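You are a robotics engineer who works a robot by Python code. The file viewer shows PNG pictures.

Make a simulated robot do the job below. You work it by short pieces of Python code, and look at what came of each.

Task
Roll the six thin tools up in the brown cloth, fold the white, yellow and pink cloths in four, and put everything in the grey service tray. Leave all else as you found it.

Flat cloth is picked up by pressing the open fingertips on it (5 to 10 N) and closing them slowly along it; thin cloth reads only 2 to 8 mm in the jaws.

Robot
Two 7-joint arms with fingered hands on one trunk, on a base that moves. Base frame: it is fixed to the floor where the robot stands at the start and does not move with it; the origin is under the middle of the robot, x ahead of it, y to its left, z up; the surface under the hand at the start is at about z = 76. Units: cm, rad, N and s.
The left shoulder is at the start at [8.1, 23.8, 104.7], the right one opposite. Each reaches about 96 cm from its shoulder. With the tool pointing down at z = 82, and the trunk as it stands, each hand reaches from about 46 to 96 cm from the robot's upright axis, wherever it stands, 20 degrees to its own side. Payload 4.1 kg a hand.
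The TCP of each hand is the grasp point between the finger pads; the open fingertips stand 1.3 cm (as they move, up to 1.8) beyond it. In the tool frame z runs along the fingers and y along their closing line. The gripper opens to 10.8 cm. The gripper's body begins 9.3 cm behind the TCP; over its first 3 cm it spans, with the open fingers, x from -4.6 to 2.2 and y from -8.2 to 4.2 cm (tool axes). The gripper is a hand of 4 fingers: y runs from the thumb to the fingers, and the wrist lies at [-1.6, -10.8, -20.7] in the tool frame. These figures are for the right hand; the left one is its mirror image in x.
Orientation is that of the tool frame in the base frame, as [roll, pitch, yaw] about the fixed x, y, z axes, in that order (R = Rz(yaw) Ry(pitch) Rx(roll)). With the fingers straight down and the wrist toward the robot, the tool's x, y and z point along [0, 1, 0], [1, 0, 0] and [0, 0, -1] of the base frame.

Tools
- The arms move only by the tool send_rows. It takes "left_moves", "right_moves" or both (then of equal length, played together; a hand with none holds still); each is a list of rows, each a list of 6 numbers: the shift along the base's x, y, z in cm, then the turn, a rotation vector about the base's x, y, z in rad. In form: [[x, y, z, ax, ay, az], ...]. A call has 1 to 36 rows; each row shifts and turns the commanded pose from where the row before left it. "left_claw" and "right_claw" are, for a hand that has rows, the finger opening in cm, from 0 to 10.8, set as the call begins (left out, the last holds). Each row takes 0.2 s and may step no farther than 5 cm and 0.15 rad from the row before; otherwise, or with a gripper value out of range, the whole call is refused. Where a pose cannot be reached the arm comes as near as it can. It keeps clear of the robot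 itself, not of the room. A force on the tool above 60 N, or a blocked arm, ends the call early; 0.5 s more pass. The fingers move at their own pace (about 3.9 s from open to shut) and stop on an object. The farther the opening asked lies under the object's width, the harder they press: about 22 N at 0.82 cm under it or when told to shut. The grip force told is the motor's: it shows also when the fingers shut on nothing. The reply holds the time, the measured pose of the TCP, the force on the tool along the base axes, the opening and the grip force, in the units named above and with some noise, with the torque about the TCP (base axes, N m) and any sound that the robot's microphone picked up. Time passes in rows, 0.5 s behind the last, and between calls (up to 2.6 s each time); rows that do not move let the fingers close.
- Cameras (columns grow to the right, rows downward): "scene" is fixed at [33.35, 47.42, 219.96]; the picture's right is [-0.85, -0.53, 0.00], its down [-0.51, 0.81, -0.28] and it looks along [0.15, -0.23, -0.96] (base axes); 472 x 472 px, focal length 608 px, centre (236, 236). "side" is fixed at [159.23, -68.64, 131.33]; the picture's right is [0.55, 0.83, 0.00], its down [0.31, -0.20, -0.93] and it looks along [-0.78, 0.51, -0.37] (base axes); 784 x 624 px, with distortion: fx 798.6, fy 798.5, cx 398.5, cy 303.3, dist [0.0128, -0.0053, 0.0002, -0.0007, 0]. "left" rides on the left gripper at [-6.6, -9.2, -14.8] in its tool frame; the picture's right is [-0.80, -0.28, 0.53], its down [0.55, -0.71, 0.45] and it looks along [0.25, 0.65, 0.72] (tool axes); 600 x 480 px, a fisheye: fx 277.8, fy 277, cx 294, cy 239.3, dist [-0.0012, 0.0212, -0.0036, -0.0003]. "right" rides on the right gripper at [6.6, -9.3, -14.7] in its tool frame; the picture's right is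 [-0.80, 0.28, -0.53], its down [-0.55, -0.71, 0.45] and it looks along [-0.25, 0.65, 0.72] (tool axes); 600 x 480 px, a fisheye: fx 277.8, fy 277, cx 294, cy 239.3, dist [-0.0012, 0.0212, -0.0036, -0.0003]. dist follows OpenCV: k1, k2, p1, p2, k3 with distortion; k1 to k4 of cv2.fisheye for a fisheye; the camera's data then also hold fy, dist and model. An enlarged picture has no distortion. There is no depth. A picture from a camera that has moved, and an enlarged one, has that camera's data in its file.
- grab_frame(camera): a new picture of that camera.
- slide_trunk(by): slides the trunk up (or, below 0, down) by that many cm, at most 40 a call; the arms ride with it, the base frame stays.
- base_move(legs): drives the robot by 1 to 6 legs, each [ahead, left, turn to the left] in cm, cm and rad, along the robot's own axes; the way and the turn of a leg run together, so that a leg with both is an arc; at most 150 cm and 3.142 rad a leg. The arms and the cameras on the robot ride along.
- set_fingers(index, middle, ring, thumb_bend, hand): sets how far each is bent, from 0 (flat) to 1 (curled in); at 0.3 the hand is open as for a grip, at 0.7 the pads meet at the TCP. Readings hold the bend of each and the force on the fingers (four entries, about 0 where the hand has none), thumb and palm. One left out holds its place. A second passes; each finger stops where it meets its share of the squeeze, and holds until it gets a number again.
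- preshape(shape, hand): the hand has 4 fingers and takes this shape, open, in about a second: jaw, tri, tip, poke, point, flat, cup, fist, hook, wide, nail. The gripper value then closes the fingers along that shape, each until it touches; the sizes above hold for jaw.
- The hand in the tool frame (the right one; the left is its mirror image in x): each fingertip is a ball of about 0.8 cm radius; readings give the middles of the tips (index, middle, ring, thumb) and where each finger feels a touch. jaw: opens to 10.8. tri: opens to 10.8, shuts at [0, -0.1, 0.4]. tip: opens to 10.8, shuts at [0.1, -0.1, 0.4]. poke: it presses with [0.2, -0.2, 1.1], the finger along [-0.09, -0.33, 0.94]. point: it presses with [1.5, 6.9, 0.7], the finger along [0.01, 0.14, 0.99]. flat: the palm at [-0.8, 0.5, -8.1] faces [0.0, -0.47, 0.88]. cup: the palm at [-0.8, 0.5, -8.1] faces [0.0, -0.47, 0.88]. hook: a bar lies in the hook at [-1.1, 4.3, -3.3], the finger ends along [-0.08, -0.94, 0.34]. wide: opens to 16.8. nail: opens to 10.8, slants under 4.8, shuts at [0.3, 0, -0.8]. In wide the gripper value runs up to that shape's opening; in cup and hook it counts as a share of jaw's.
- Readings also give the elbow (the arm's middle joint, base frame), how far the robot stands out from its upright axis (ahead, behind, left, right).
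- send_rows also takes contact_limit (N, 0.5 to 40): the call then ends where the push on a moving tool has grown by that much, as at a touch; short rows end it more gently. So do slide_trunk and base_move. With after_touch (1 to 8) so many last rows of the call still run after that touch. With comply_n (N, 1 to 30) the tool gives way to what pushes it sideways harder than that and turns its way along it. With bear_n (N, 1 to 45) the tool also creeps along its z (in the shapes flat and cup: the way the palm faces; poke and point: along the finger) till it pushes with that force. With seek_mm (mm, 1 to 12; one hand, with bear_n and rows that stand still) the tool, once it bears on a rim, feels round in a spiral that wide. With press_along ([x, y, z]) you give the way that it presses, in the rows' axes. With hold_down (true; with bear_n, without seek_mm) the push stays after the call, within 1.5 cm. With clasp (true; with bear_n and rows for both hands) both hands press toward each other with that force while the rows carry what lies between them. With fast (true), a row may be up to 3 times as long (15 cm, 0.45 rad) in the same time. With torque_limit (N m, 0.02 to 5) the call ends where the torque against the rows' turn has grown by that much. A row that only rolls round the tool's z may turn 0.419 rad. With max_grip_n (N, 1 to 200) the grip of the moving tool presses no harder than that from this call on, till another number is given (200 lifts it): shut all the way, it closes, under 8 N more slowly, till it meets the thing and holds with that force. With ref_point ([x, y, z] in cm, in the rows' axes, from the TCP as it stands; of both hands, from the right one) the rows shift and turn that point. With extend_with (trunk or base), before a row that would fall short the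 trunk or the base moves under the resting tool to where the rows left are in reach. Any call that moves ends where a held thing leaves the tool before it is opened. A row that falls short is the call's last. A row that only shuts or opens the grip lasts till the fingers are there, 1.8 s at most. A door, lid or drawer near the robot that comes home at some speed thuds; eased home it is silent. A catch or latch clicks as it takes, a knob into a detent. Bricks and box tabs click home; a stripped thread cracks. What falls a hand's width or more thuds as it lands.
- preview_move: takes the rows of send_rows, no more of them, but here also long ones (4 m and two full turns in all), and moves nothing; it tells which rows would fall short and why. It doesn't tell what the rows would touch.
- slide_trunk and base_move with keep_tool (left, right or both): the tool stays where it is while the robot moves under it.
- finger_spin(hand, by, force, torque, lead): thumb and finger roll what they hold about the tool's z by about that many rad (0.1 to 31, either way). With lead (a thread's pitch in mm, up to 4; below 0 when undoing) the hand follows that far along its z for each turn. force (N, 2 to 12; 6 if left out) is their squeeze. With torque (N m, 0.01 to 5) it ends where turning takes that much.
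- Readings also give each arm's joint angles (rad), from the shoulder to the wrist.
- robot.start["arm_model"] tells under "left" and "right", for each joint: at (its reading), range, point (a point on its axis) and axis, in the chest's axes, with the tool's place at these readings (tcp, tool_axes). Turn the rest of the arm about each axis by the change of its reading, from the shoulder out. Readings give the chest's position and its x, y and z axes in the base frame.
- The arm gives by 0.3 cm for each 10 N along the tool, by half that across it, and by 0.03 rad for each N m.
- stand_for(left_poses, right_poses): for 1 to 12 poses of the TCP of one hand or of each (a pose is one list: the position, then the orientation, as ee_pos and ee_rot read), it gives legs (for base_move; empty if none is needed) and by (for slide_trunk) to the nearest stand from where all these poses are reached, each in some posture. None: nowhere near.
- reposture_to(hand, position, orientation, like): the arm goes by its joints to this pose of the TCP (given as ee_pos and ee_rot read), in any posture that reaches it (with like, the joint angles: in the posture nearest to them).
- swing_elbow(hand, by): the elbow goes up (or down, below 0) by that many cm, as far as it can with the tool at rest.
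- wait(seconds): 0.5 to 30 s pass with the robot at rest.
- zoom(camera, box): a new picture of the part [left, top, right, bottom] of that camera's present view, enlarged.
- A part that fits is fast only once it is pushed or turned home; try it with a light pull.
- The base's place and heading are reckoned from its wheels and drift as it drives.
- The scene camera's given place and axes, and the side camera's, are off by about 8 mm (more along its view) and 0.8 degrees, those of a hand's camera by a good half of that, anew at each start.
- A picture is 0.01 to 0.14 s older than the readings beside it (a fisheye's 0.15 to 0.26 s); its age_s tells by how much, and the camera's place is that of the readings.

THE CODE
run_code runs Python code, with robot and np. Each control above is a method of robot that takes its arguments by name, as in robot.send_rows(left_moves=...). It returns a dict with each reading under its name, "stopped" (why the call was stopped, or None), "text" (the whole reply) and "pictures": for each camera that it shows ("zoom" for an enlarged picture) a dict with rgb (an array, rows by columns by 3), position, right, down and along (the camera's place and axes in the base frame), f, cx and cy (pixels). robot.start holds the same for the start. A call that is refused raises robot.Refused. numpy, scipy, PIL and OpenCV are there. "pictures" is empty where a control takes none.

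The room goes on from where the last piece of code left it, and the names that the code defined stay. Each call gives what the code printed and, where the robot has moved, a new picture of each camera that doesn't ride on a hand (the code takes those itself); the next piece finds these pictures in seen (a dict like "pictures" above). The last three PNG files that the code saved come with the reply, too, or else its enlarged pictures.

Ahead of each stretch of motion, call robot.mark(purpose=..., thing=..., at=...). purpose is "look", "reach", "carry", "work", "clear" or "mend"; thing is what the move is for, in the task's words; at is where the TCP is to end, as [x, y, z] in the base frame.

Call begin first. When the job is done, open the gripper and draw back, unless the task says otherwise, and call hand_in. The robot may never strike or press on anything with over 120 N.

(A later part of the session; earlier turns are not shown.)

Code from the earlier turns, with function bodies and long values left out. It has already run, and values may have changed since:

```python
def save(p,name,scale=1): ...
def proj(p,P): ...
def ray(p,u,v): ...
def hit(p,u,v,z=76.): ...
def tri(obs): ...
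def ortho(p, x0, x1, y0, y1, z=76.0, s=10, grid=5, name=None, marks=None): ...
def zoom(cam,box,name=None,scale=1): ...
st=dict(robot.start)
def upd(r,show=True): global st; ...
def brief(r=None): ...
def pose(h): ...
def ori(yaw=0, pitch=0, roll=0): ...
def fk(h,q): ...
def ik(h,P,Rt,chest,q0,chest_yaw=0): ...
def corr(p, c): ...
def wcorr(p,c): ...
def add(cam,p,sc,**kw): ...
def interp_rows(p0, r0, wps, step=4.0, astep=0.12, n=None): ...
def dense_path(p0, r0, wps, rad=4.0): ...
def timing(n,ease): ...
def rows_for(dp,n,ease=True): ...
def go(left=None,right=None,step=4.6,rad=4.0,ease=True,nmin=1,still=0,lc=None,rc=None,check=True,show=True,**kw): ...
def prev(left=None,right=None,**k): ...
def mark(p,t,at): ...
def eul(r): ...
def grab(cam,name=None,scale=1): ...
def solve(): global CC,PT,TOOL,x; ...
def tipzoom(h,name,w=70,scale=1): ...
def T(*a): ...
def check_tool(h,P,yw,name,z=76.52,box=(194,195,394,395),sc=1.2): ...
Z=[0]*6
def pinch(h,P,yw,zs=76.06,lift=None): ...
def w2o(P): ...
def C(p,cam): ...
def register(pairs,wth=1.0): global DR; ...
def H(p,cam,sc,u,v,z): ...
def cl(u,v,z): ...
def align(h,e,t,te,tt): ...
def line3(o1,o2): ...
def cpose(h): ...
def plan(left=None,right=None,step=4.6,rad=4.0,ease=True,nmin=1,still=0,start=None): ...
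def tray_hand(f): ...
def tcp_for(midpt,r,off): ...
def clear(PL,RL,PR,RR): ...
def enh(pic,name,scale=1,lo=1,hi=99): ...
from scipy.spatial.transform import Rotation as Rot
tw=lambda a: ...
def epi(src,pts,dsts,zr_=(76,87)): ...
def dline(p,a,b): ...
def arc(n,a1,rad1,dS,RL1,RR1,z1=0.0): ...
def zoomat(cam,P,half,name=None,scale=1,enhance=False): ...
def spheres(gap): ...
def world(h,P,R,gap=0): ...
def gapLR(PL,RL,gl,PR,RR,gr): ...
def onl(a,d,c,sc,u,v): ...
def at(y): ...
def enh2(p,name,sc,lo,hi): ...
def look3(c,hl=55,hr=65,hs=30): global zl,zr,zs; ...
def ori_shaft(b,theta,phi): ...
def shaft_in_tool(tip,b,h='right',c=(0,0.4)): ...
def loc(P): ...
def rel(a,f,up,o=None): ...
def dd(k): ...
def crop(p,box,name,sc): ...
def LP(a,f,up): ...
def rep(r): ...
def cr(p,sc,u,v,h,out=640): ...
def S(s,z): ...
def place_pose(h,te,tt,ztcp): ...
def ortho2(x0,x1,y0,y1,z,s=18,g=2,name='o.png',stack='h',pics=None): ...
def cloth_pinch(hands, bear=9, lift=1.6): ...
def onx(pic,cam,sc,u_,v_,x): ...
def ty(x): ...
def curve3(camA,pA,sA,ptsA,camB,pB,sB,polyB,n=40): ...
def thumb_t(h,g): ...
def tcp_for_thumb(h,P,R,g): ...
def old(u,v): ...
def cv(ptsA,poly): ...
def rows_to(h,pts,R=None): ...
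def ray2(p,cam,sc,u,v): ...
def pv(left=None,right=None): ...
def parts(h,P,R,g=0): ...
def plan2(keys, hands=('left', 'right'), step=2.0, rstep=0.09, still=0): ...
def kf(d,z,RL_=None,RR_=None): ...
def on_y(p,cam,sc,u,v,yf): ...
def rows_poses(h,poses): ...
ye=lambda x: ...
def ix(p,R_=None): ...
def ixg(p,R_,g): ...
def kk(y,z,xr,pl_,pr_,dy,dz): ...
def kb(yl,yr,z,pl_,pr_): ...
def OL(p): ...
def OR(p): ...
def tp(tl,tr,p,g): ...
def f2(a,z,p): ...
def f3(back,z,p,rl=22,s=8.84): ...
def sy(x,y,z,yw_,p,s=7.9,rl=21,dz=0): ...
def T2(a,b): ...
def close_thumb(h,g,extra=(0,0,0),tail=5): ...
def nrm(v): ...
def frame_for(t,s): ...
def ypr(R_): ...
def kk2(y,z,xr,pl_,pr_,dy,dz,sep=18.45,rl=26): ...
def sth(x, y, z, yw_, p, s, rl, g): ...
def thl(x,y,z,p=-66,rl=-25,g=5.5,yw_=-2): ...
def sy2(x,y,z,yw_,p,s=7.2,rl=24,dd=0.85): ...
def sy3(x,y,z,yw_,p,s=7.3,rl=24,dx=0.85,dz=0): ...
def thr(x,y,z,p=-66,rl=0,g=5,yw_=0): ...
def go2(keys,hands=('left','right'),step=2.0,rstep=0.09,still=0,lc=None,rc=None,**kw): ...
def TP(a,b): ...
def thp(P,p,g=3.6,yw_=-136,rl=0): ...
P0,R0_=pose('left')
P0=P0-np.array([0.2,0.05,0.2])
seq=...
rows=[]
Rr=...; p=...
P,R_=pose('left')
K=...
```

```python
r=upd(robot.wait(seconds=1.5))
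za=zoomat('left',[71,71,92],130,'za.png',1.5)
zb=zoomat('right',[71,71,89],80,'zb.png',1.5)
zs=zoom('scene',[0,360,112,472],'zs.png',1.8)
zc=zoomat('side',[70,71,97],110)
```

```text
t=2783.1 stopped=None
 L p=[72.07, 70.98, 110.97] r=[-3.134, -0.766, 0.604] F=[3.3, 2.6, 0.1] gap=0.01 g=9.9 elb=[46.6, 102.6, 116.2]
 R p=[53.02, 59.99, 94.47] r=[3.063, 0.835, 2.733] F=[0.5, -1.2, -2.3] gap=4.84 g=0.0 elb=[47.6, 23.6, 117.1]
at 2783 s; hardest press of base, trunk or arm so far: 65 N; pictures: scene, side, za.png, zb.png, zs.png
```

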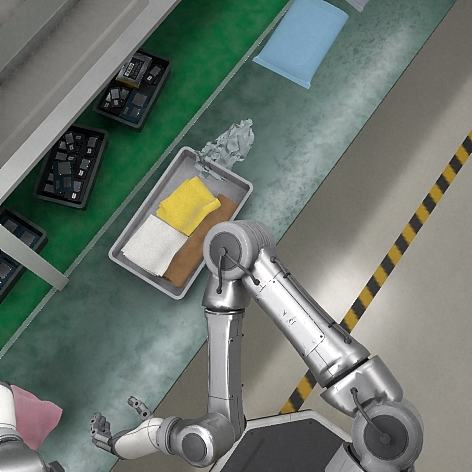

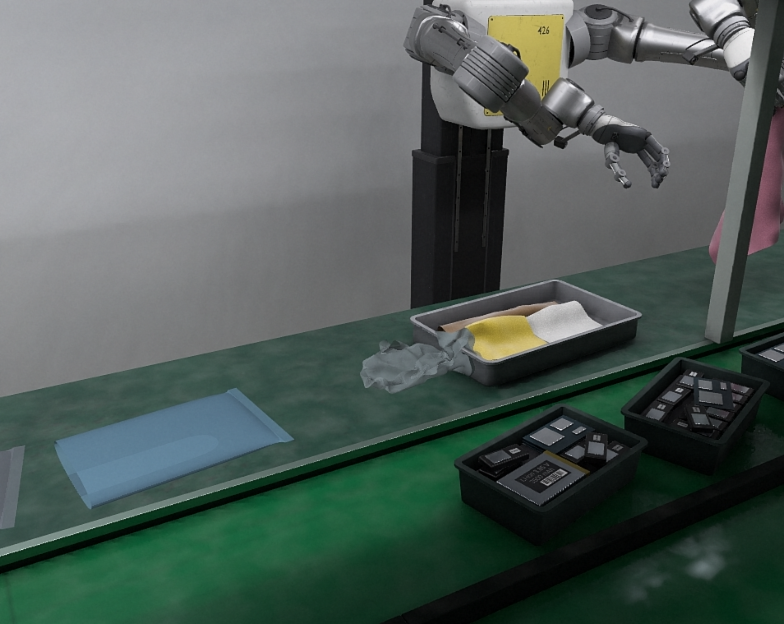

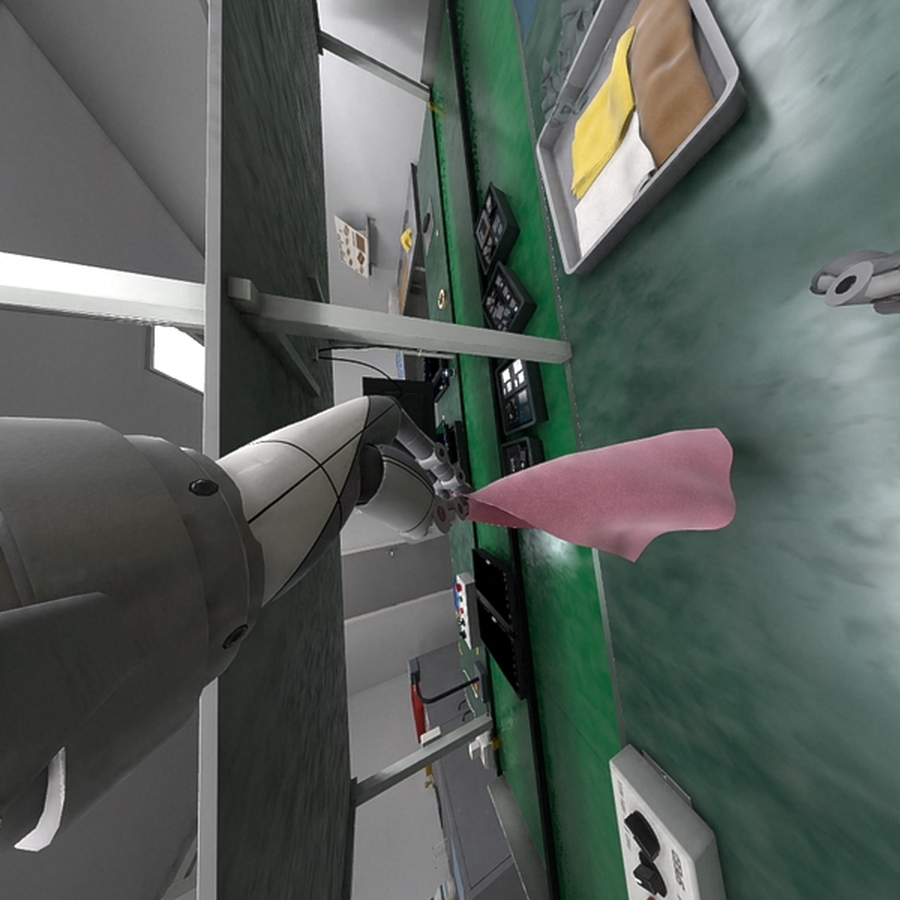

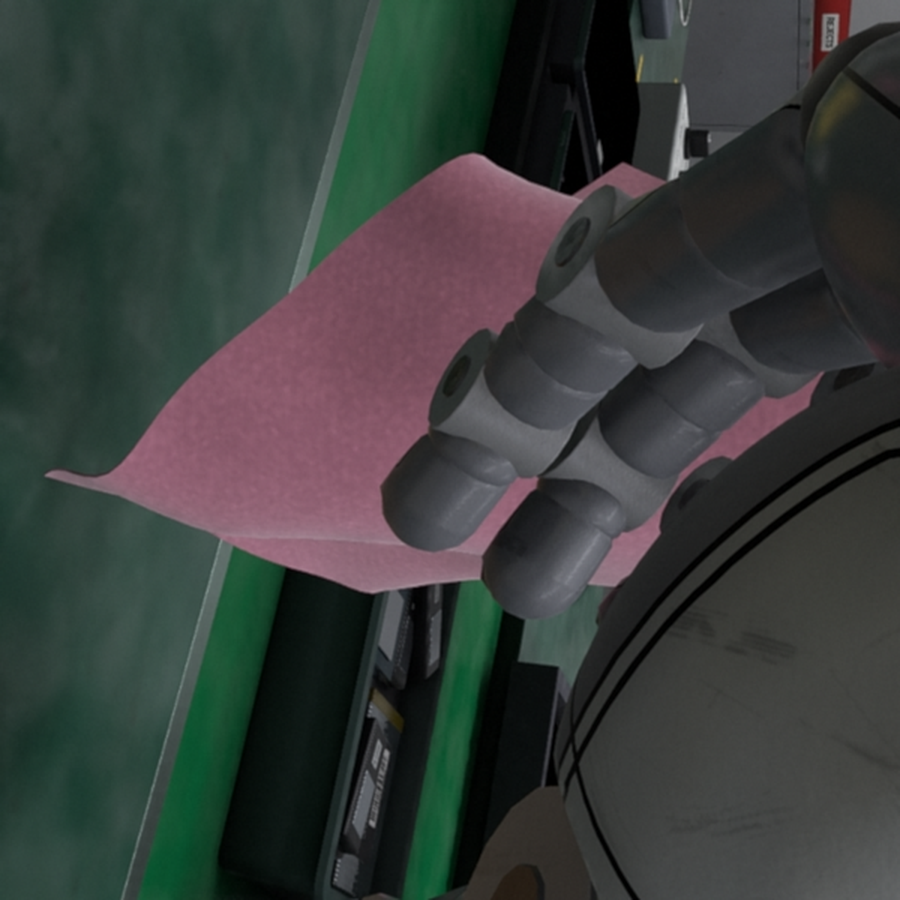

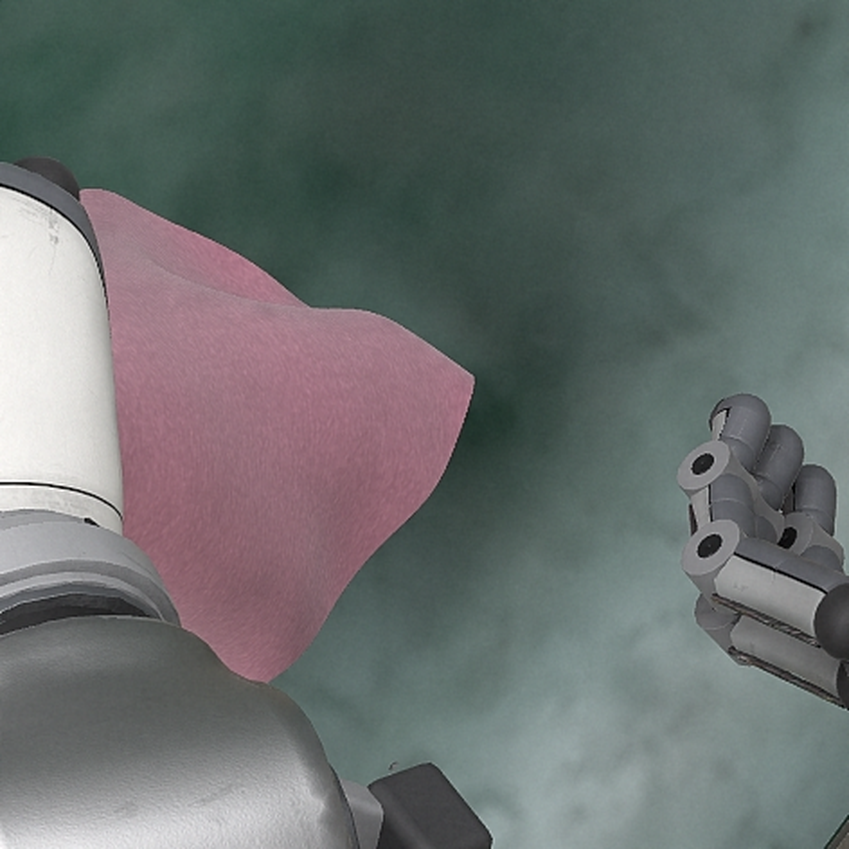

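```python
print('A',T(('left',za,1.5,635,562),('right',zb,1.5,622,163)))
print('bottom',T(('scene',zs,1.8,475,377),('right',zb,1.5,46,475)))
print('B',T(('left',za,1.5,718,428),('right',zb,1.5,372,592)), T(('scene',zs,1.8,85,190),('right',zb,1.5,372,592)),T(('scene',zs,1.8,312,306),('right',zb,1.5,372,592)))
print('bump',T(('scene',zs,1.8,265,682),('right',zb,1.5,472,153)))
za=zoomat('left',[71,71,97],55,'za.png',1.6)
zc=zoomat('side',[70,71,94],95,'zc.png',1.3)
P,R_=pose('left'); print('tool axes',R_.as_matrix().T.round(2))
```

```text
A (array([70.24, 80.14, 92.53]), array([0.18, 0.18]))
bottom (array([66.13, 67.52, 80.12]), array([0.15, 0.15]))
B (array([63.82, 66.36, 89.44]), array([1.72, 1.72])) (array([77.23, 68.74, 85.52]), array([0.17, 0.17])) (array([69.3 , 66.88, 88.11]), array([0.64, 0.64]))
bump (array([63.59, 75.5 , 90.22]), array([0.05, 0.05]))
tool axes [[ 0.59  0.41  0.69]
 [ 0.57 -0.82 -0.01]
 [ 0.57  0.4  -0.72]]
at 2783 s; hardest press of base, trunk or arm so far: 65 N; pictures: za.png, zc.png
```

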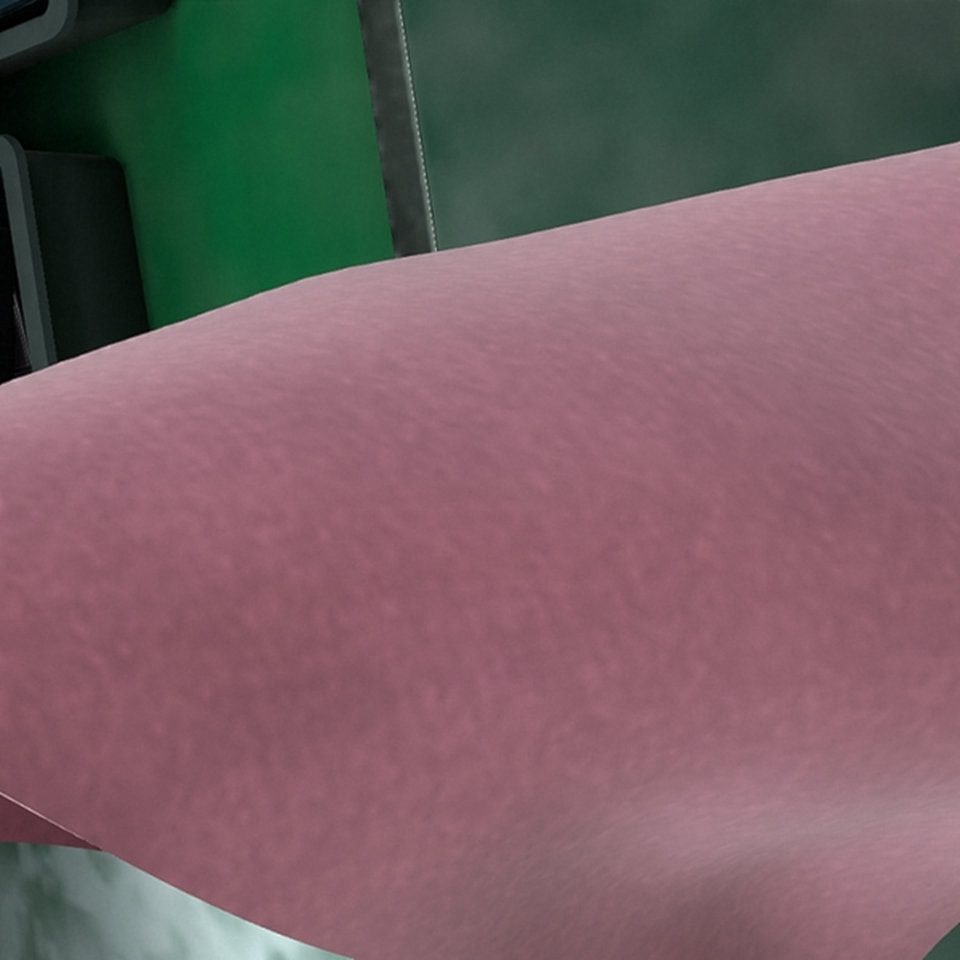

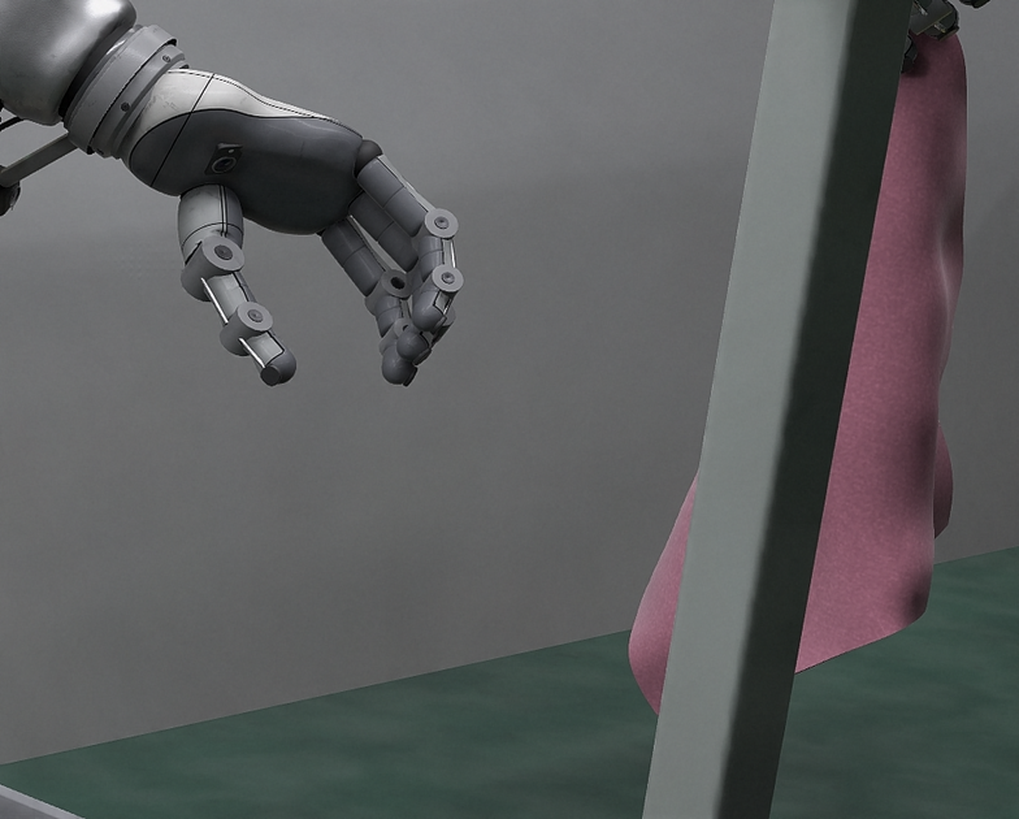

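```python
A=np.array([70.24,80.14,92.53])
za=zoomat('left',[69,76,97],75,'za.png',1.5)
zb=zoomat('right',A,40,'zb.png',1.3)
for y_ in (60,72,85):
  for o in [(0,0,44),(0,0,25),(0,15,25),(20,0,20),(20,15,20),(40,0,10),(40,-15,10),(60,-15,0)]:
    t=pv(left=[([71,y_,110],ori(*o))]); print(y_,o,'ok' if 'every row' in t else t[:110].replace('\n',' '))
```

```text
60 (0, 0, 44) left hand would fall short: row 1 (row 1: joint 5, 7 at its end (1 is at the shoulder); short by 7.2 cm and 0.
60 (0, 0, 25) left hand would fall short: row 1 (row 1: joint 5, 7 at its end (1 is at the shoulder); short by 7.0 cm and 0.
60 (0, 15, 25) left hand would fall short: row 1 (row 1: joint 5, 6, 7 at its end (1 is at the shoulder); short by 6.4 cm and
60 (20, 0, 20) left hand would fall short: row 1 (row 1: joint 5, 7 at its end (1 is at the shoulder); short by 8.0 cm and 0.
60 (20, 15, 20) left hand would fall short: row 1 (row 1: joint 5, 6, 7 at its end (1 is at the shoulder); short by 7.7 cm and
60 (40, 0, 10) left hand would fall short: row 1 (row 1: joint 5, 7 at its end (1 is at the shoulder); short by 8.7 cm and 1.
60 (40, -15, 10) left hand would fall short: row 1 (row 1: joint 5, 7 at its end (1 is at the shoulder); short by 8.9 cm and 1.
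60 (60, -15, 0) left hand would fall short: row 1 (row 1: joint 5, 7 at its end (1 is at the shoulder); short by 9.2 cm and 1.
72 (0, 0, 44) left hand would fall short: row 1 (row 1: joint 5, 7 at its end (1 is at the shoulder); short by 1.0 cm and 0.
72 (0, 0, 25) left hand would fall short: row 1 (row 1: joint 5, 7 at its end (1 is at the shoulder); short by 0.9 cm and 0.
72 (0, 15, 25) left hand would fall short: row 1 (row 1: joint 6, 7 at its end (1 is at the shoulder); short by 1.0 cm and 0.
72 (20, 0, 20) left hand would fall short: row 1 (row 1: joint 5, 7 at its end (1 is at the shoulder); short by 1.2 cm and 0.
72 (20, 15, 20) left hand would fall short: row 1 (row 1: joint 5, 6, 7 at its end (1 is at the shoulder); short by 1.2 cm and
72 (40, 0, 10) left hand would fall short: row 1 (row 1: joint 5, 7 at its end (1 is at the shoulder); short by 1.3 cm and 1.
72 (40, -15, 10) left hand would fall short: row 1 (row 1: joint 5, 7 at its end (1 is at the shoulder); short by 1.3 cm and 1.
72 (60, -15, 0) left hand would fall short: row 1 (row 1: joint 5, 7 at its end (1 is at the shoulder); short by 1.4 cm and 1.
85 (0, 0, 44) left hand would fall short: row 1 (row 1: joint 5, 6, 7 at its end (1 is at the shoulder); short by 5.9 cm and
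85 (0, 0, 25) left hand would fall short: row 1 (row 1: joint 5, 6, 7 at its end (1 is at the shoulder); short by 5.1 cm and
85 (0, 15, 25) left hand would fall short: row 1 (row 1: joint 6, 7 at its end (1 is at the shoulder); short by 6.6 cm and 0.
85 (20, 0, 20) left hand would fall short: row 1 (row 1: joint 5, 7 at its end (1 is at the shoulder); short by 8.4 cm and 0.
85 (20, 15, 20) left hand would fall short: row 1 (row 1: joint 6, 7 at its end (1 is at the shoulder); short by 8.4 cm and 0.
85 (40, 0, 10) left hand would fall short: row 1 (row 1: joint 5, 7 at its end (1 is at the shoulder); short by 9.8 cm and 1.
85 (40, -15, 10) left hand would fall short: row 1 (row 1: joint 5, 7 at its end (1 is at the shoulder); short by 10.0 cm and 1
85 (60, -15, 0) left hand would fall short: row 1 (row 1: joint 5, 7 at its end (1 is at the shoulder); short by 10.9 cm and 1
at 2783 s; hardest press of base, trunk or arm so far: 65 N; pictures: scene, side, za.png, zb.png
```

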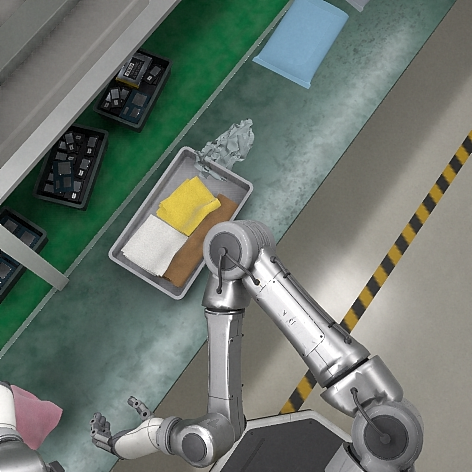

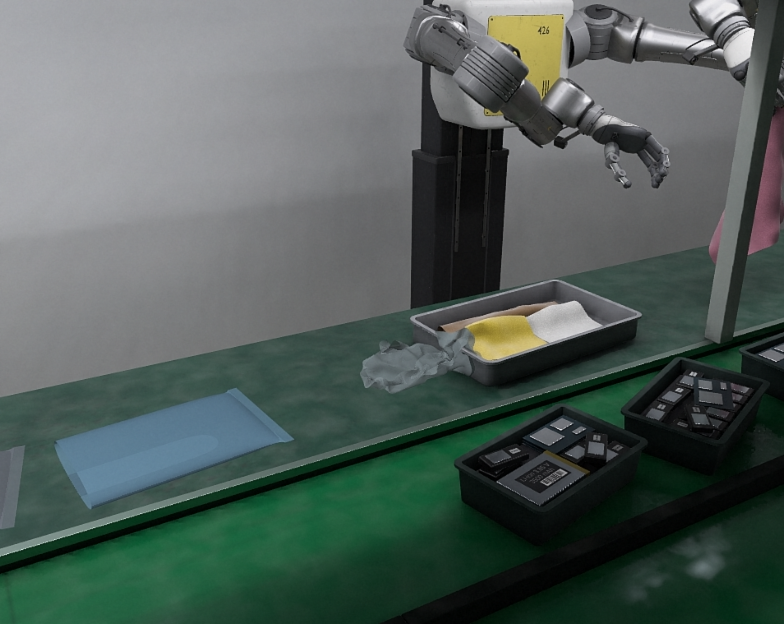

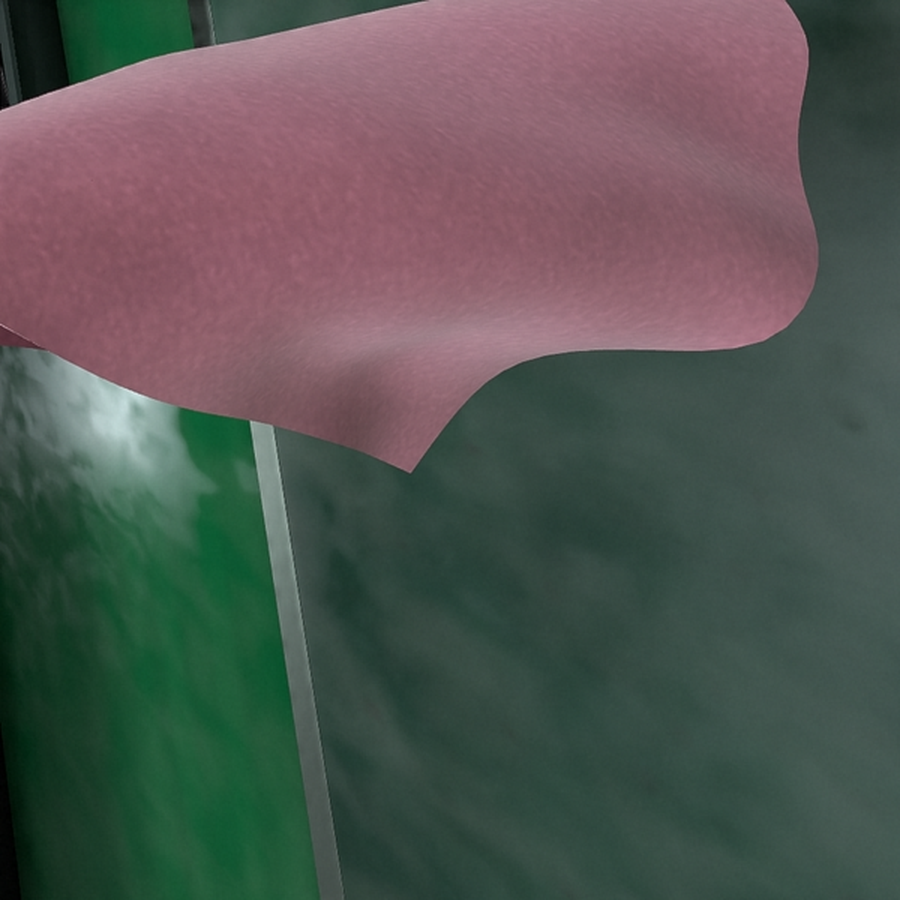

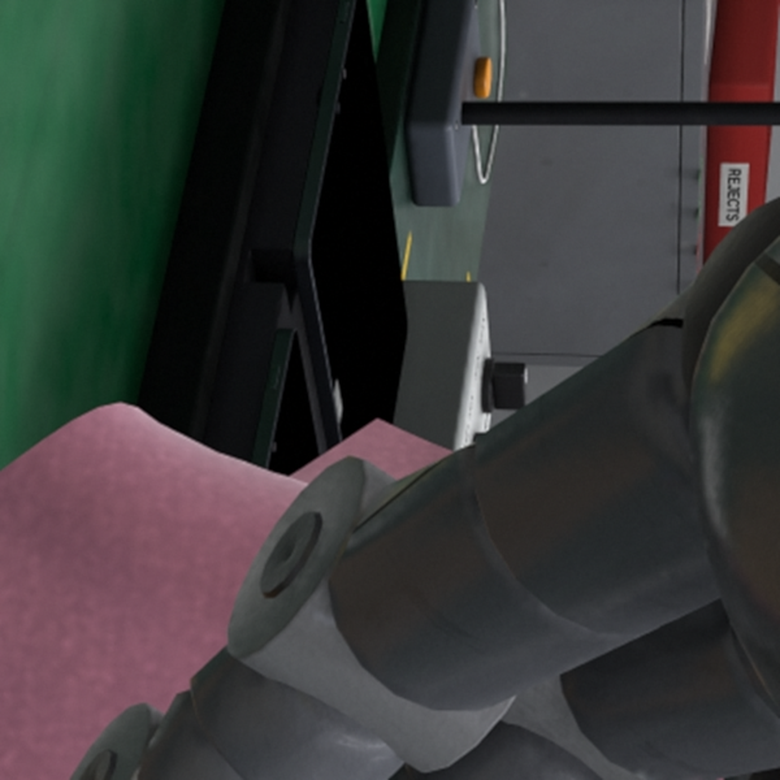

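```python
A,e=T(('left',za,1.5,411,472),('right',zb,1.3,378,418)); print(A,e)
def raydir(pic,cam,sc,u,v):
    a=H(pic,cam,sc,u,v,60.0); b=H(pic,cam,sc,u,v,61.0); d=nrm(a-b); o=np.array(pic['position'],float)
    return d if np.dot(d,np.array(pic['along']))>0 else -d
def edgedir(pa,ca,sa,a0,a1,pb,cb,sb,b0,b1):
    ra0,ra1=raydir(pa,ca,sa,*a0),raydir(pa,ca,sa,*a1); rb0,rb1=raydir(pb,cb,sb,*b0),raydir(pb,cb,sb,*b1)
    na,nb=nrm(np.cross(ra0,ra1)),nrm(np.cross(rb0,rb1)); d=np.cross(na,nb); q=np.linalg.norm(d); d=d/q
    return (d if np.dot(d,ra1-ra0)>0 else -d).round(2),round(q,2)
try:
    t_,q1=edgedir(za,'left',1.5,(411,472),(330,440),zb,'right',1.3,(378,418),(450,451))
    s_,q2=edgedir(za,'left',1.5,(411,472),(460,405),zb,'right',1.3,(378,418),(290,475))
    print(t_,q1,s_,q2,np.degrees(np.arccos(np.dot(t_,s_))),ypr(frame_for(t_,s_)))
except Exception as ex: print(ex)
for h in ('left','right'):
    print(h,st[h+'_joint angles']); print(robot.start['arm_model'][h]['range'])
print(robot.preview_move(left_moves=[[0,0,0]+list((ori(0,0,30)*pose('left')[1].inv()).as_rotvec())])['text'])
print([k for k in st if 'chest' in k], st['trunk travel left (down, up)'])
```

```text
[70.38 80.09 92.55] [0.05 0.05]
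[-0.04 -0.45  0.89] 0.57 [-0.4  -0.78 -0.49] 0.38 93.96229584233977 [-22.3   8.6 -60.4]
left [1.187, 0.846, -0.653, 1.906, -2.368, 1.48, 3.011]
[[-1.15192, 2.96706], [-0.40143, 2.56563], [-2.56563, 2.56563], [0.03491, 2.51327], [-2.86234, 2.86234], [-2.00713, 2.00713], [-3.00197, 3.00197]]
right [1.401, 0.637, -1.885, 2.435, -0.033, -1.482, 0.904]
[[-1.15192, 2.96706], [-0.40143, 2.56563], [-2.56563, 2.56563], [0.03491, 2.51327], [-2.86234, 2.86234], [-2.00713, 2.00713], [-3.00197, 3.00197]]
left hand would fall short: row 1 (row 1: joint 5, 7 at its end (1 is at the shoulder); short by 0.1 cm and 0.541 rad; another posture of the arm reaches the last pose; with extend_with the robot looks for a place from which the rows are in reach)
left fingertips at the last pose, as now bent (base frame): [[71.9, 70.4, 110.3], [71.8, 71.9, 111.3], [71.8, 73.4, 112.4], [70.9, 71.0, 110.7]]
['chest position', 'chest axes'] [-70.0, 24.0]
at 2783 s; hardest press of base, trunk or arm so far: 65 N; pictures: scene, side
```

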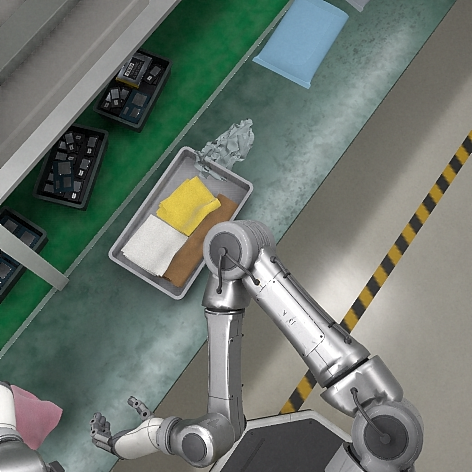

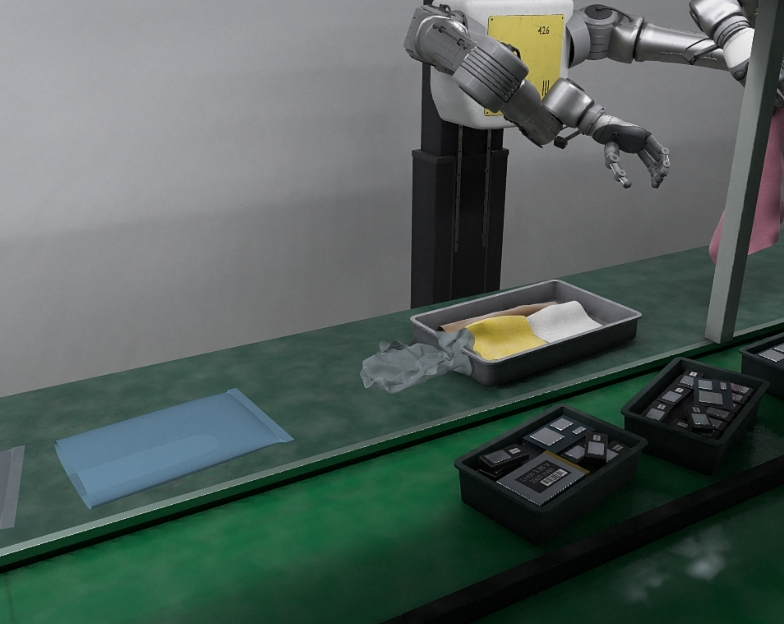

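```python
from scipy.optimize import least_squares
AM=robot.start['arm_model']
print(AM['left']['slides'], AM['left']['tool_axes'], st['chest position'], st['chest axes'])
def fk(h,q,pts=False):
    m=AM[h]; Rm=np.eye(3); t=np.zeros(3); PP=[]
    for a0,p,ax,qi in zip(m['at'],m['point'],m['axis'],q):
        p=np.array(p,float); PP.append(Rm@p+t); Ri=Rot.from_rotvec(nrm(np.array(ax,float))*(qi-a0)).as_matrix()
        t=t+Rm@(p-Ri@p); Rm=Rm@Ri
    Cc=np.array(st['chest axes'],float).T; c0=np.array(st['chest position'],float)
    P=c0+Cc@(Rm@np.array(m['tcp'],float)+t); Rt=Cc@Rm@np.array(m['tool_axes'],float).T
    if pts: return P,Rot.from_matrix(Rt),[c0+Cc@p for p in PP]
    return P,Rot.from_matrix(Rt)
for h in ('left','right'):
    P,R_,PP=fk(h,st[h+'_joint angles'],True); print(P.round(1),st[h+'_ee_pos'],np.degrees((R_*pose(h)[1].inv()).magnitude()).round(1),np.round(PP,0).tolist())
def ik(h,P,R_,q0,w=0.3):
    lo,hi=np.array(AM[h]['range']).T; q0=np.clip(np.array(q0,float),lo+0.051,hi-0.051)
    f=lambda q:(lambda a:np.r_[a[0]-np.array(P,float),30*(a[1]*R_.inv()).as_rotvec(),w*(q-q0)])(fk(h,q))
    s=least_squares(f,q0,bounds=(lo+0.05,hi-0.05)); return s.x.round(2),round(float(np.linalg.norm(s.fun[:6])),2)
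q0=np.array(st['left_joint angles']); qa=q0+np.array([0,0,0,0,np.pi,-2*q0[5],-np.pi])
for o in [(-55,0,44),(0,0,44),(0,0,25),(10,0,30),(20,0,20),(20,15,20),(40,0,10),(40,-15,10)]:
    print(o,[ik('left',[70,y_,111],ori(*o),qa) for y_ in (62,75)])
for yw_ in (20,35,50,65):
    print('R',yw_,[ik('right',[62,y_,92.5],ori(yw_,9,-60),st['right_joint angles']) for y_ in (55,68,80)])
```

```text
[False, False, False, False, False, False, False] [[-0.002, 1.0, 0.0011], [1.0, 0.002, 0.0073], [0.0073, 0.0011, -1.0]] [4.12, 60.46, 119.27] [[0.9991, -0.0425, -0.0043], [0.0425, 0.9991, -0.0005], [0.0043, 0.0003, 1.0]]
[ 71.7  70.9 111.3] [72.07, 70.98, 110.97] 0.3 [[11.0, 77.0, 119.0], [14.0, 84.0, 121.0], [23.0, 90.0, 119.0], [47.0, 103.0, 116.0], [53.0, 95.0, 121.0], [55.0, 72.0, 127.0], [59.0, 71.0, 124.0]]
[52.7 60.  94.7] [53.02, 59.99, 94.47] 0.2 [[10.0, 44.0, 119.0], [12.0, 37.0, 121.0], [22.0, 32.0, 120.0], [48.0, 24.0, 117.0], [45.0, 33.0, 112.0], [35.0, 54.0, 109.0], [40.0, 56.0, 106.0]]
(-55, 0, 44) [(array([ 1.17,  0.55, -0.89,  2.09,  0.47, -1.71,  0.19]), 0.0), (array([ 0.99,  0.84, -0.71,  2.25,  0.59, -1.59,  0.08]), 0.0)]
(0, 0, 44) [(array([ 1.8 ,  0.46, -1.56,  1.68,  1.11, -1.96,  1.25]), 0.01), (array([ 1.68,  0.78, -1.51,  1.95,  0.98, -1.96,  1.19]), 0.01)]
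(0, 0, 25) [(array([ 1.58,  0.56, -1.23,  1.79,  0.97, -1.96,  1.29]), 0.01), (array([ 1.4 ,  0.83, -1.09,  2.  ,  0.9 , -1.96,  1.15]), 0.01)]
(10, 0, 30) [(array([ 1.75,  0.51, -1.43,  1.68,  1.16, -1.96,  1.45]), 0.01), (array([ 1.61,  0.81, -1.36,  1.92,  1.06, -1.96,  1.36]), 0.01)]
(20, 0, 20) [(array([ 1.72,  0.54, -1.37,  1.68,  1.21, -1.96,  1.66]), 0.01), (array([ 1.58,  0.84, -1.28,  1.91,  1.12, -1.96,  1.55]), 0.01)]
(20, 15, 20) [(array([ 1.69,  0.52, -1.26,  1.51,  1.37, -1.96,  1.48]), 0.01), (array([ 1.57,  0.81, -1.19,  1.73,  1.32, -1.96,  1.39]), 0.01)]
(40, 0, 10) [(array([ 1.26, -0.35,  0.18,  1.14, -0.9 , -1.96,  0.68]), 5.6), (array([ 1.64,  0.85, -1.34,  1.88,  1.27, -1.96,  1.95]), 0.01)]
(40, -15, 10) [(array([ 1.08, -0.35, -0.11,  1.33, -1.01, -1.96,  0.71]), 2.54), (array([ 1.  , -0.25,  0.01,  1.59, -1.04, -1.96,  0.44]), 0.01)]
R 20 [(array([ 1.54,  0.33, -1.81,  1.93,  0.72, -1.96,  1.15]), 0.01), (array([ 1.56,  0.  , -1.72,  1.55,  0.78, -1.96,  1.05]), 0.01), (array([ 1.63, -0.35, -1.73,  1.01,  0.86, -1.81,  0.89]), 0.15)]
R 35 [(array([ 1.4 ,  0.42, -1.76,  2.05,  0.4 , -1.9 ,  0.9 ]), 0.0), (array([ 1.44,  0.1 , -1.68,  1.72,  0.48, -1.91,  0.84]), 0.01), (array([ 1.5 , -0.22, -1.64,  1.27,  0.55, -1.8 ,  0.76]), 0.01)]
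R 50 [(array([ 1.45,  0.53, -1.87,  2.16,  0.24, -1.68,  0.83]), 0.0), (array([ 1.48,  0.21, -1.76,  1.88,  0.38, -1.73,  0.79]), 0.0), (array([ 1.52, -0.09, -1.7 ,  1.51,  0.46, -1.66,  0.72]), 0.01)]
R 65 [(array([ 1.47,  0.65, -1.96,  2.21,  0.05, -1.42,  0.75]), 0.0), (array([ 1.51,  0.32, -1.85,  1.99,  0.23, -1.5 ,  0.74]), 0.0), (array([ 1.55,  0.03, -1.77,  1.68,  0.36, -1.47,  0.68]), 0.01)]
at 2783 s; hardest press of base, trunk or arm so far: 65 N; pictures: none, as the robot has not moved
```

```python
PT,RT=np.array([69,68,111.]),ori(0,0,30)
qt,e=ik('left',PT,RT,qa); print(qt,e)
for s_i in np.linspace(0,1,11):
    q=q0+(qt-q0)*s_i; P,R_=fk('left',q); print(round(s_i,1),P.round(0),ypr(R_),'z',R_.apply([0,0,1]).round(2),'y',R_.apply([0,1,0]).round(2))
# without a flip: how far round can the right hand come?
for yw_ in (-20,-5,10):
    print('R',yw_,[ik('right',[x_,y_,92.5],ori(yw_,9,-60),st['right_joint angles'],0.1) for x_,y_ in ((62,45),(62,58),(70,50))])
for o in [(-55,0,44),(-45,0,44),(-40,0,30)]:
    print('L',o,[ik('left',[x_,y_,111],ori(*o),q0,0.1) for x_,y_ in ((64,40),(64,52),(72,45))])
```

```text
[ 1.6   0.69 -1.31  1.92  1.01 -1.96  1.29] 0.01
0.0 [ 72.  71. 111.] [-55.1   0.1  44.1] z [ 0.57  0.4  -0.72] y [ 0.57 -0.82 -0.  ]
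0.1 [ 66.  60. 112.] [-81.7  -6.8  37.9] z [ 0.62 -0.   -0.78] y [ 0.14 -0.98  0.12]
0.2 [ 59.  51. 117.] [-101.2  -21.5   35.4] z [ 0.51 -0.4  -0.76] y [-0.18 -0.91  0.37]
0.3 [ 53.  46. 125.] [-113.   -40.    36.9] z [ 0.35 -0.71 -0.61] y [-0.3  -0.71  0.64]
0.4 [ 53.  44. 133.] [-115.1  -59.1   38.3] z [ 0.28 -0.87 -0.4 ] y [-0.22 -0.46  0.86]
0.5 [ 57.  44. 139.] [-91.5 -74.5  21.6] z [ 0.34 -0.91 -0.25] y [-0.01 -0.27  0.96]
0.6 [ 65.  46. 139.] [-28.6 -73.  -28.5] z [ 0.51 -0.82 -0.26] y [ 0.26 -0.14  0.96]
0.7 [ 72.  49. 134.] [ -9.  -58.1 -30.9] z [ 0.64 -0.62 -0.45] y [ 0.52 -0.08  0.85]
0.8 [ 76.  53. 125.] [ -5.2 -40.3 -14.5] z [ 0.6  -0.31 -0.74] y [ 0.76 -0.07  0.65]
0.9 [ 75.  60. 116.] [ -3.5 -20.7   6.7] z [ 0.36  0.1  -0.93] y [ 0.93 -0.06  0.35]
1.0 [ 69.  68. 111.] [ 0.2  0.4 30.3] z [-0.01  0.51 -0.86] y [ 1.    0.   -0.01]
R -20 [(array([ 1.67,  0.37, -1.91,  1.7 ,  1.33, -1.96,  1.51]), 0.0), (array([ 1.73,  0.03, -1.9 ,  1.34,  1.47, -1.96,  1.44]), 0.0), (array([ 1.57,  0.17, -1.81,  1.21,  1.16, -1.96,  1.19]), 0.0)]
R -5 [(array([ 1.62,  0.43, -1.89,  1.88,  1.08, -1.96,  1.41]), 0.0), (array([ 1.69,  0.11, -1.85,  1.56,  1.23, -1.96,  1.38]), 0.0), (array([ 1.5 ,  0.28, -1.73,  1.45,  0.89, -1.96,  1.09]), 0.0)]
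R 10 [(array([ 1.54,  0.51, -1.87,  2.03,  0.78, -1.96,  1.25]), 0.0), (array([ 1.62,  0.19, -1.82,  1.75,  0.96, -1.96,  1.26]), 0.0), (array([ 1.38,  0.37, -1.63,  1.63,  0.58, -1.93,  0.9 ]), 0.0)]
L (-55, 0, 44) [(array([ 1.36,  0.03, -0.59,  1.55, -2.81,  1.79,  2.95]), 3.65), (array([ 1.19,  0.22, -0.54,  1.9 , -2.81,  1.91,  2.95]), 0.7), (array([ 1.34,  0.15, -0.6 ,  1.48, -2.81,  1.64,  2.95]), 0.58)]
L (-45, 0, 44) [(array([ 1.42,  0.01, -0.57,  1.43, -2.81,  1.84,  2.95]), 7.39), (array([ 1.23,  0.22, -0.51,  1.82, -2.81,  1.96,  2.95]), 4.54), (array([ 1.4 ,  0.12, -0.58,  1.36, -2.81,  1.71,  2.95]), 4.27)]
L (-40, 0, 30) [(array([ 1.35, -0.04, -0.37,  1.38, -2.81,  1.86,  2.95]), 8.41), (array([ 1.15,  0.14, -0.32,  1.75, -2.81,  1.96,  2.95]), 5.35), (array([ 1.35,  0.06, -0.37,  1.28, -2.81,  1.74,  2.95]), 4.86)]
at 2783 s; hardest press of base, trunk or arm so far: 65 N; pictures: none, as the robot has not moved
```

```python
for o in [(-55,-20,25),(-55,-35,10),(-55,-45,0),(-55,-50,-5),(-60,-40,0),(-65,-45,5)]:
    q1,e=ik('left',[66,68,113],ori(*o),q0,1.0); print(o,q1,e)
q1,e=ik('left',[66,68,113],ori(-55,-42,5),q0,1.0)
for o in [(-35,-35,5),(-20,-25,12),(0,0,30)]:
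    q2,e=ik('left',[66,68,113],ori(*o),q1+np.array([0,0,0,0,np.pi,-2*q1[5],-np.pi]),1.0)
    W=np.array([fk('left',q1+(q2-q1)*s_i)[0] for s_i in np.linspace(0,1,11)])
    print(o,q2,e,'range',W.min(0).round(0),W.max(0).round(0),np.linalg.norm(W-W[0],axis=1).max().round(1))
print(pv(left=[([66,68,113],ori(-55,-42,5))]))
```

```text
(-55, -20, 25) [ 0.85  0.54 -0.09  2.07 -2.36  1.59  2.95] 0.05
(-55, -35, 10) [ 0.7   0.59 -0.03  1.99 -2.07  1.23  2.95] 0.04
(-55, -45, 0) [ 0.61  0.63 -0.05  1.89 -1.79  0.97  2.82] 0.06
(-55, -50, -5) [ 0.57  0.52  0.02  1.84 -1.69  0.99  2.67] 0.07
(-60, -40, 0) [ 0.67  0.63 -0.06  1.82 -1.72  1.09  2.75] 0.06
(-65, -45, 5) [ 0.62  0.57 -0.02  1.82 -1.68  1.05  2.6 ] 0.07
(-35, -35, 5) [ 0.68  0.44 -0.32  2.36  0.42 -1.48  0.41] 0.09 range [ 58.  64. 113.] [ 70.  75. 140.] 27.7
(-20, -25, 12) [ 0.88  0.39 -0.52  2.29  0.16 -1.89  0.59] 0.1 range [ 59.  63. 113.] [ 71.  72. 142.] 29.2
(0, 0, 30) [ 1.69  0.74 -1.34  2.02  1.12 -1.96  1.37] 0.16 range [ 57.  52. 113.] [ 73.  68. 143.] 33.1
every row is in reach
at 2783 s; hardest press of base, trunk or arm so far: 65 N; pictures: scene, side
```

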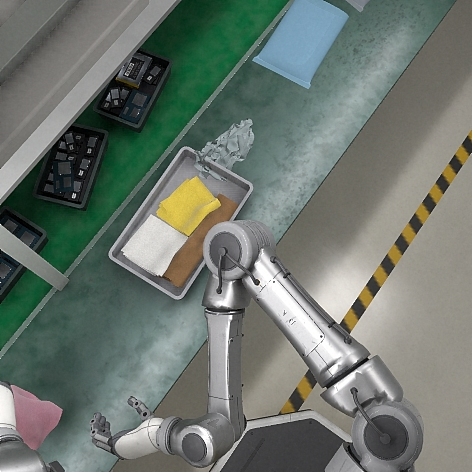

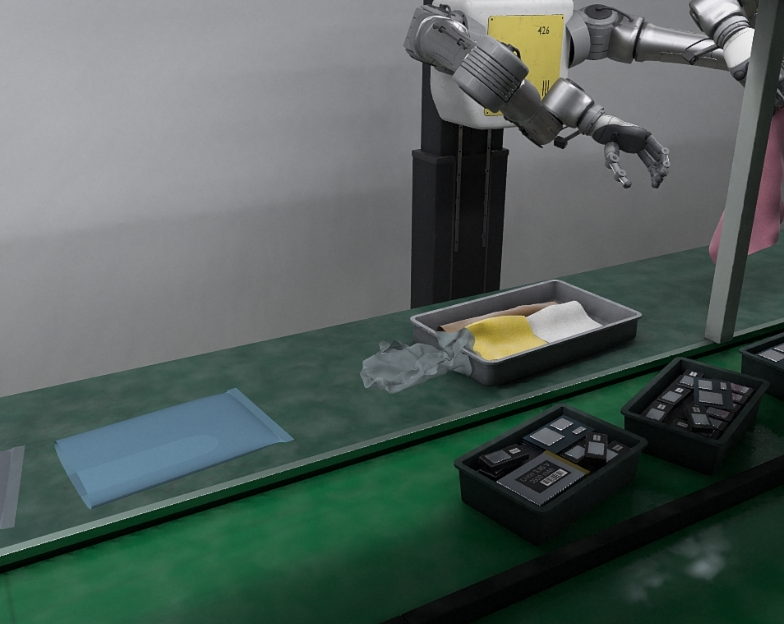

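```python
def ikj(h,P,q0,j6,wq):
    lo,hi=np.array(AM[h]['range']).T; q0=np.clip(np.array(q0,float),lo+0.06,hi-0.06)
    f=lambda q:np.r_[fk(h,q)[0]-np.array(P,float),30*(q[5]-j6),np.array(wq)*(q-q0)]
    return least_squares(f,q0,bounds=(lo+0.05,hi-0.05)).x
Pm=[67,67,113]
q1=ikj('left',Pm,[1.0,0.7,-0.6,1.6,-1.5,0.4,2.2],0.4,[1,1,1,.1,1,0,1]); P1,R1,PP=fk('left',q1,True); print(q1.round(2),ypr(R1),np.round(PP[3]))
q2=ikj('left',Pm,[1.0,0.7,-0.6,1.6,0.8,-0.6,0.0],-0.6,[1,1,1,.1,1,0,1]); P2,R2,PP=fk('left',q2,True); print(q2.round(2),ypr(R2),np.round(PP[3]))
for s_i in np.linspace(0,1,6):
    P,R_=fk('left',q1+(q2-q1)*s_i); print(P.round(0),ypr(R_))
print(pv(left=[(P1,R1)]))
print(robot.preview_move(left_moves=[list(P1-pose('left')[0])+list((R1*pose('left')[1].inv()).as_rotvec())]).keys())
```

```text
[ 0.77  1.03 -0.57  1.91 -1.49  0.4   2.2 ] [-93.3 -36.1  46.1] [ 37. 112. 109.]
[ 0.74  0.99 -0.6   2.28  0.81 -0.6   0.  ] [-85.3 -35.2  38.6] [ 37. 111. 107.]
[ 67.  67. 113.] [-93.3 -36.1  46.1]
[ 64.  65. 121.] [-107.   -46.7   58.7]
[ 65.  67. 126.] [-110.1  -54.5   66.7]
[ 68.  68. 126.] [-99.2 -56.9  61. ]
[ 69.  69. 121.] [-85.6 -49.7  47.7]
[ 67.  67. 113.] [-85.3 -35.2  38.6]
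every row is in reach
dict_keys(['stopped', 'text', 'every row is in reach', 'left fingertips at the last pose, as now bent (base frame)', 'pictures'])
at 2783 s; hardest press of base, trunk or arm so far: 65 N; pictures: scene, side
```

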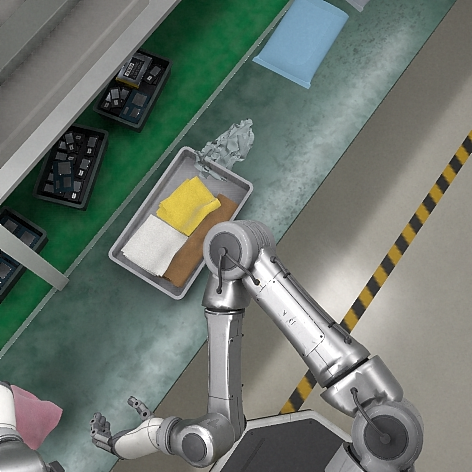

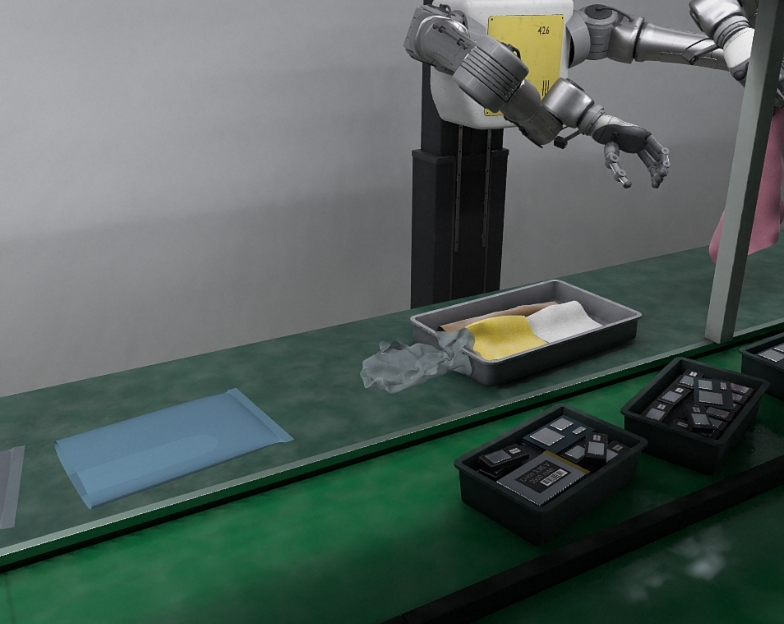

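```python
mark('work','pink cloth',P2)
r=go2([((P1,R1),)],hands=('left',),step=1.5,rstep=0.08); qn=np.array(st['left_joint angles']); print(qn)
W=np.array([fk('left',qn+(q2-qn)*s_i)[0] for s_i in np.linspace(0,1,11)]); print(W.min(0).round(0),W.max(0).round(0),np.linalg.norm(W-W[0],axis=1).max().round(1))
if np.linalg.norm(W-W[0],axis=1).max()<19 and W[:,0].max()<75:
    r=upd(robot.reposture_to(hand='left',position=[float(v) for v in P2],orientation=[float(v) for v in R2.as_euler('xyz')],like=[float(v) for v in q2])); print(st['left_joint angles'])
```

```text
t=2786.7 stopped=None
 L p=[66.95, 66.97, 113.06] r=[2.328, -0.615, 0.496] F=[3.4, 3.7, 1.3] gap=0.0 g=10.0 elb=[36.8, 105.5, 98.9]
 R p=[53.02, 60.02, 94.47] r=[3.063, 0.835, 2.733] F=[0.8, -1.7, -2.0] gap=4.84 g=0.1 elb=[47.6, 23.6, 117.1]
[ 0.627  0.733 -0.204  1.916 -1.705  0.771  2.211]
[ 60.  65. 113.] [ 68.  68. 132.] 18.8
t=2790.7 stopped=None
 L p=[67.06, 67.0, 113.02] r=[2.41, -0.534, 0.509] F=[1.9, 1.7, 1.6] gap=0.0 g=9.1 elb=[36.8, 113.2, 112.8]
 R p=[53.02, 60.02, 94.48] r=[3.063, 0.835, 2.733] F=[1.0, -1.9, -2.5] gap=4.84 g=0.1 elb=[47.6, 23.6, 117.1]
[0.869, 1.14, -0.84, 2.262, 0.595, -0.421, 0.284]
at 2791 s; hardest press of base, trunk or arm so far: 65 N; pictures: scene, side
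```

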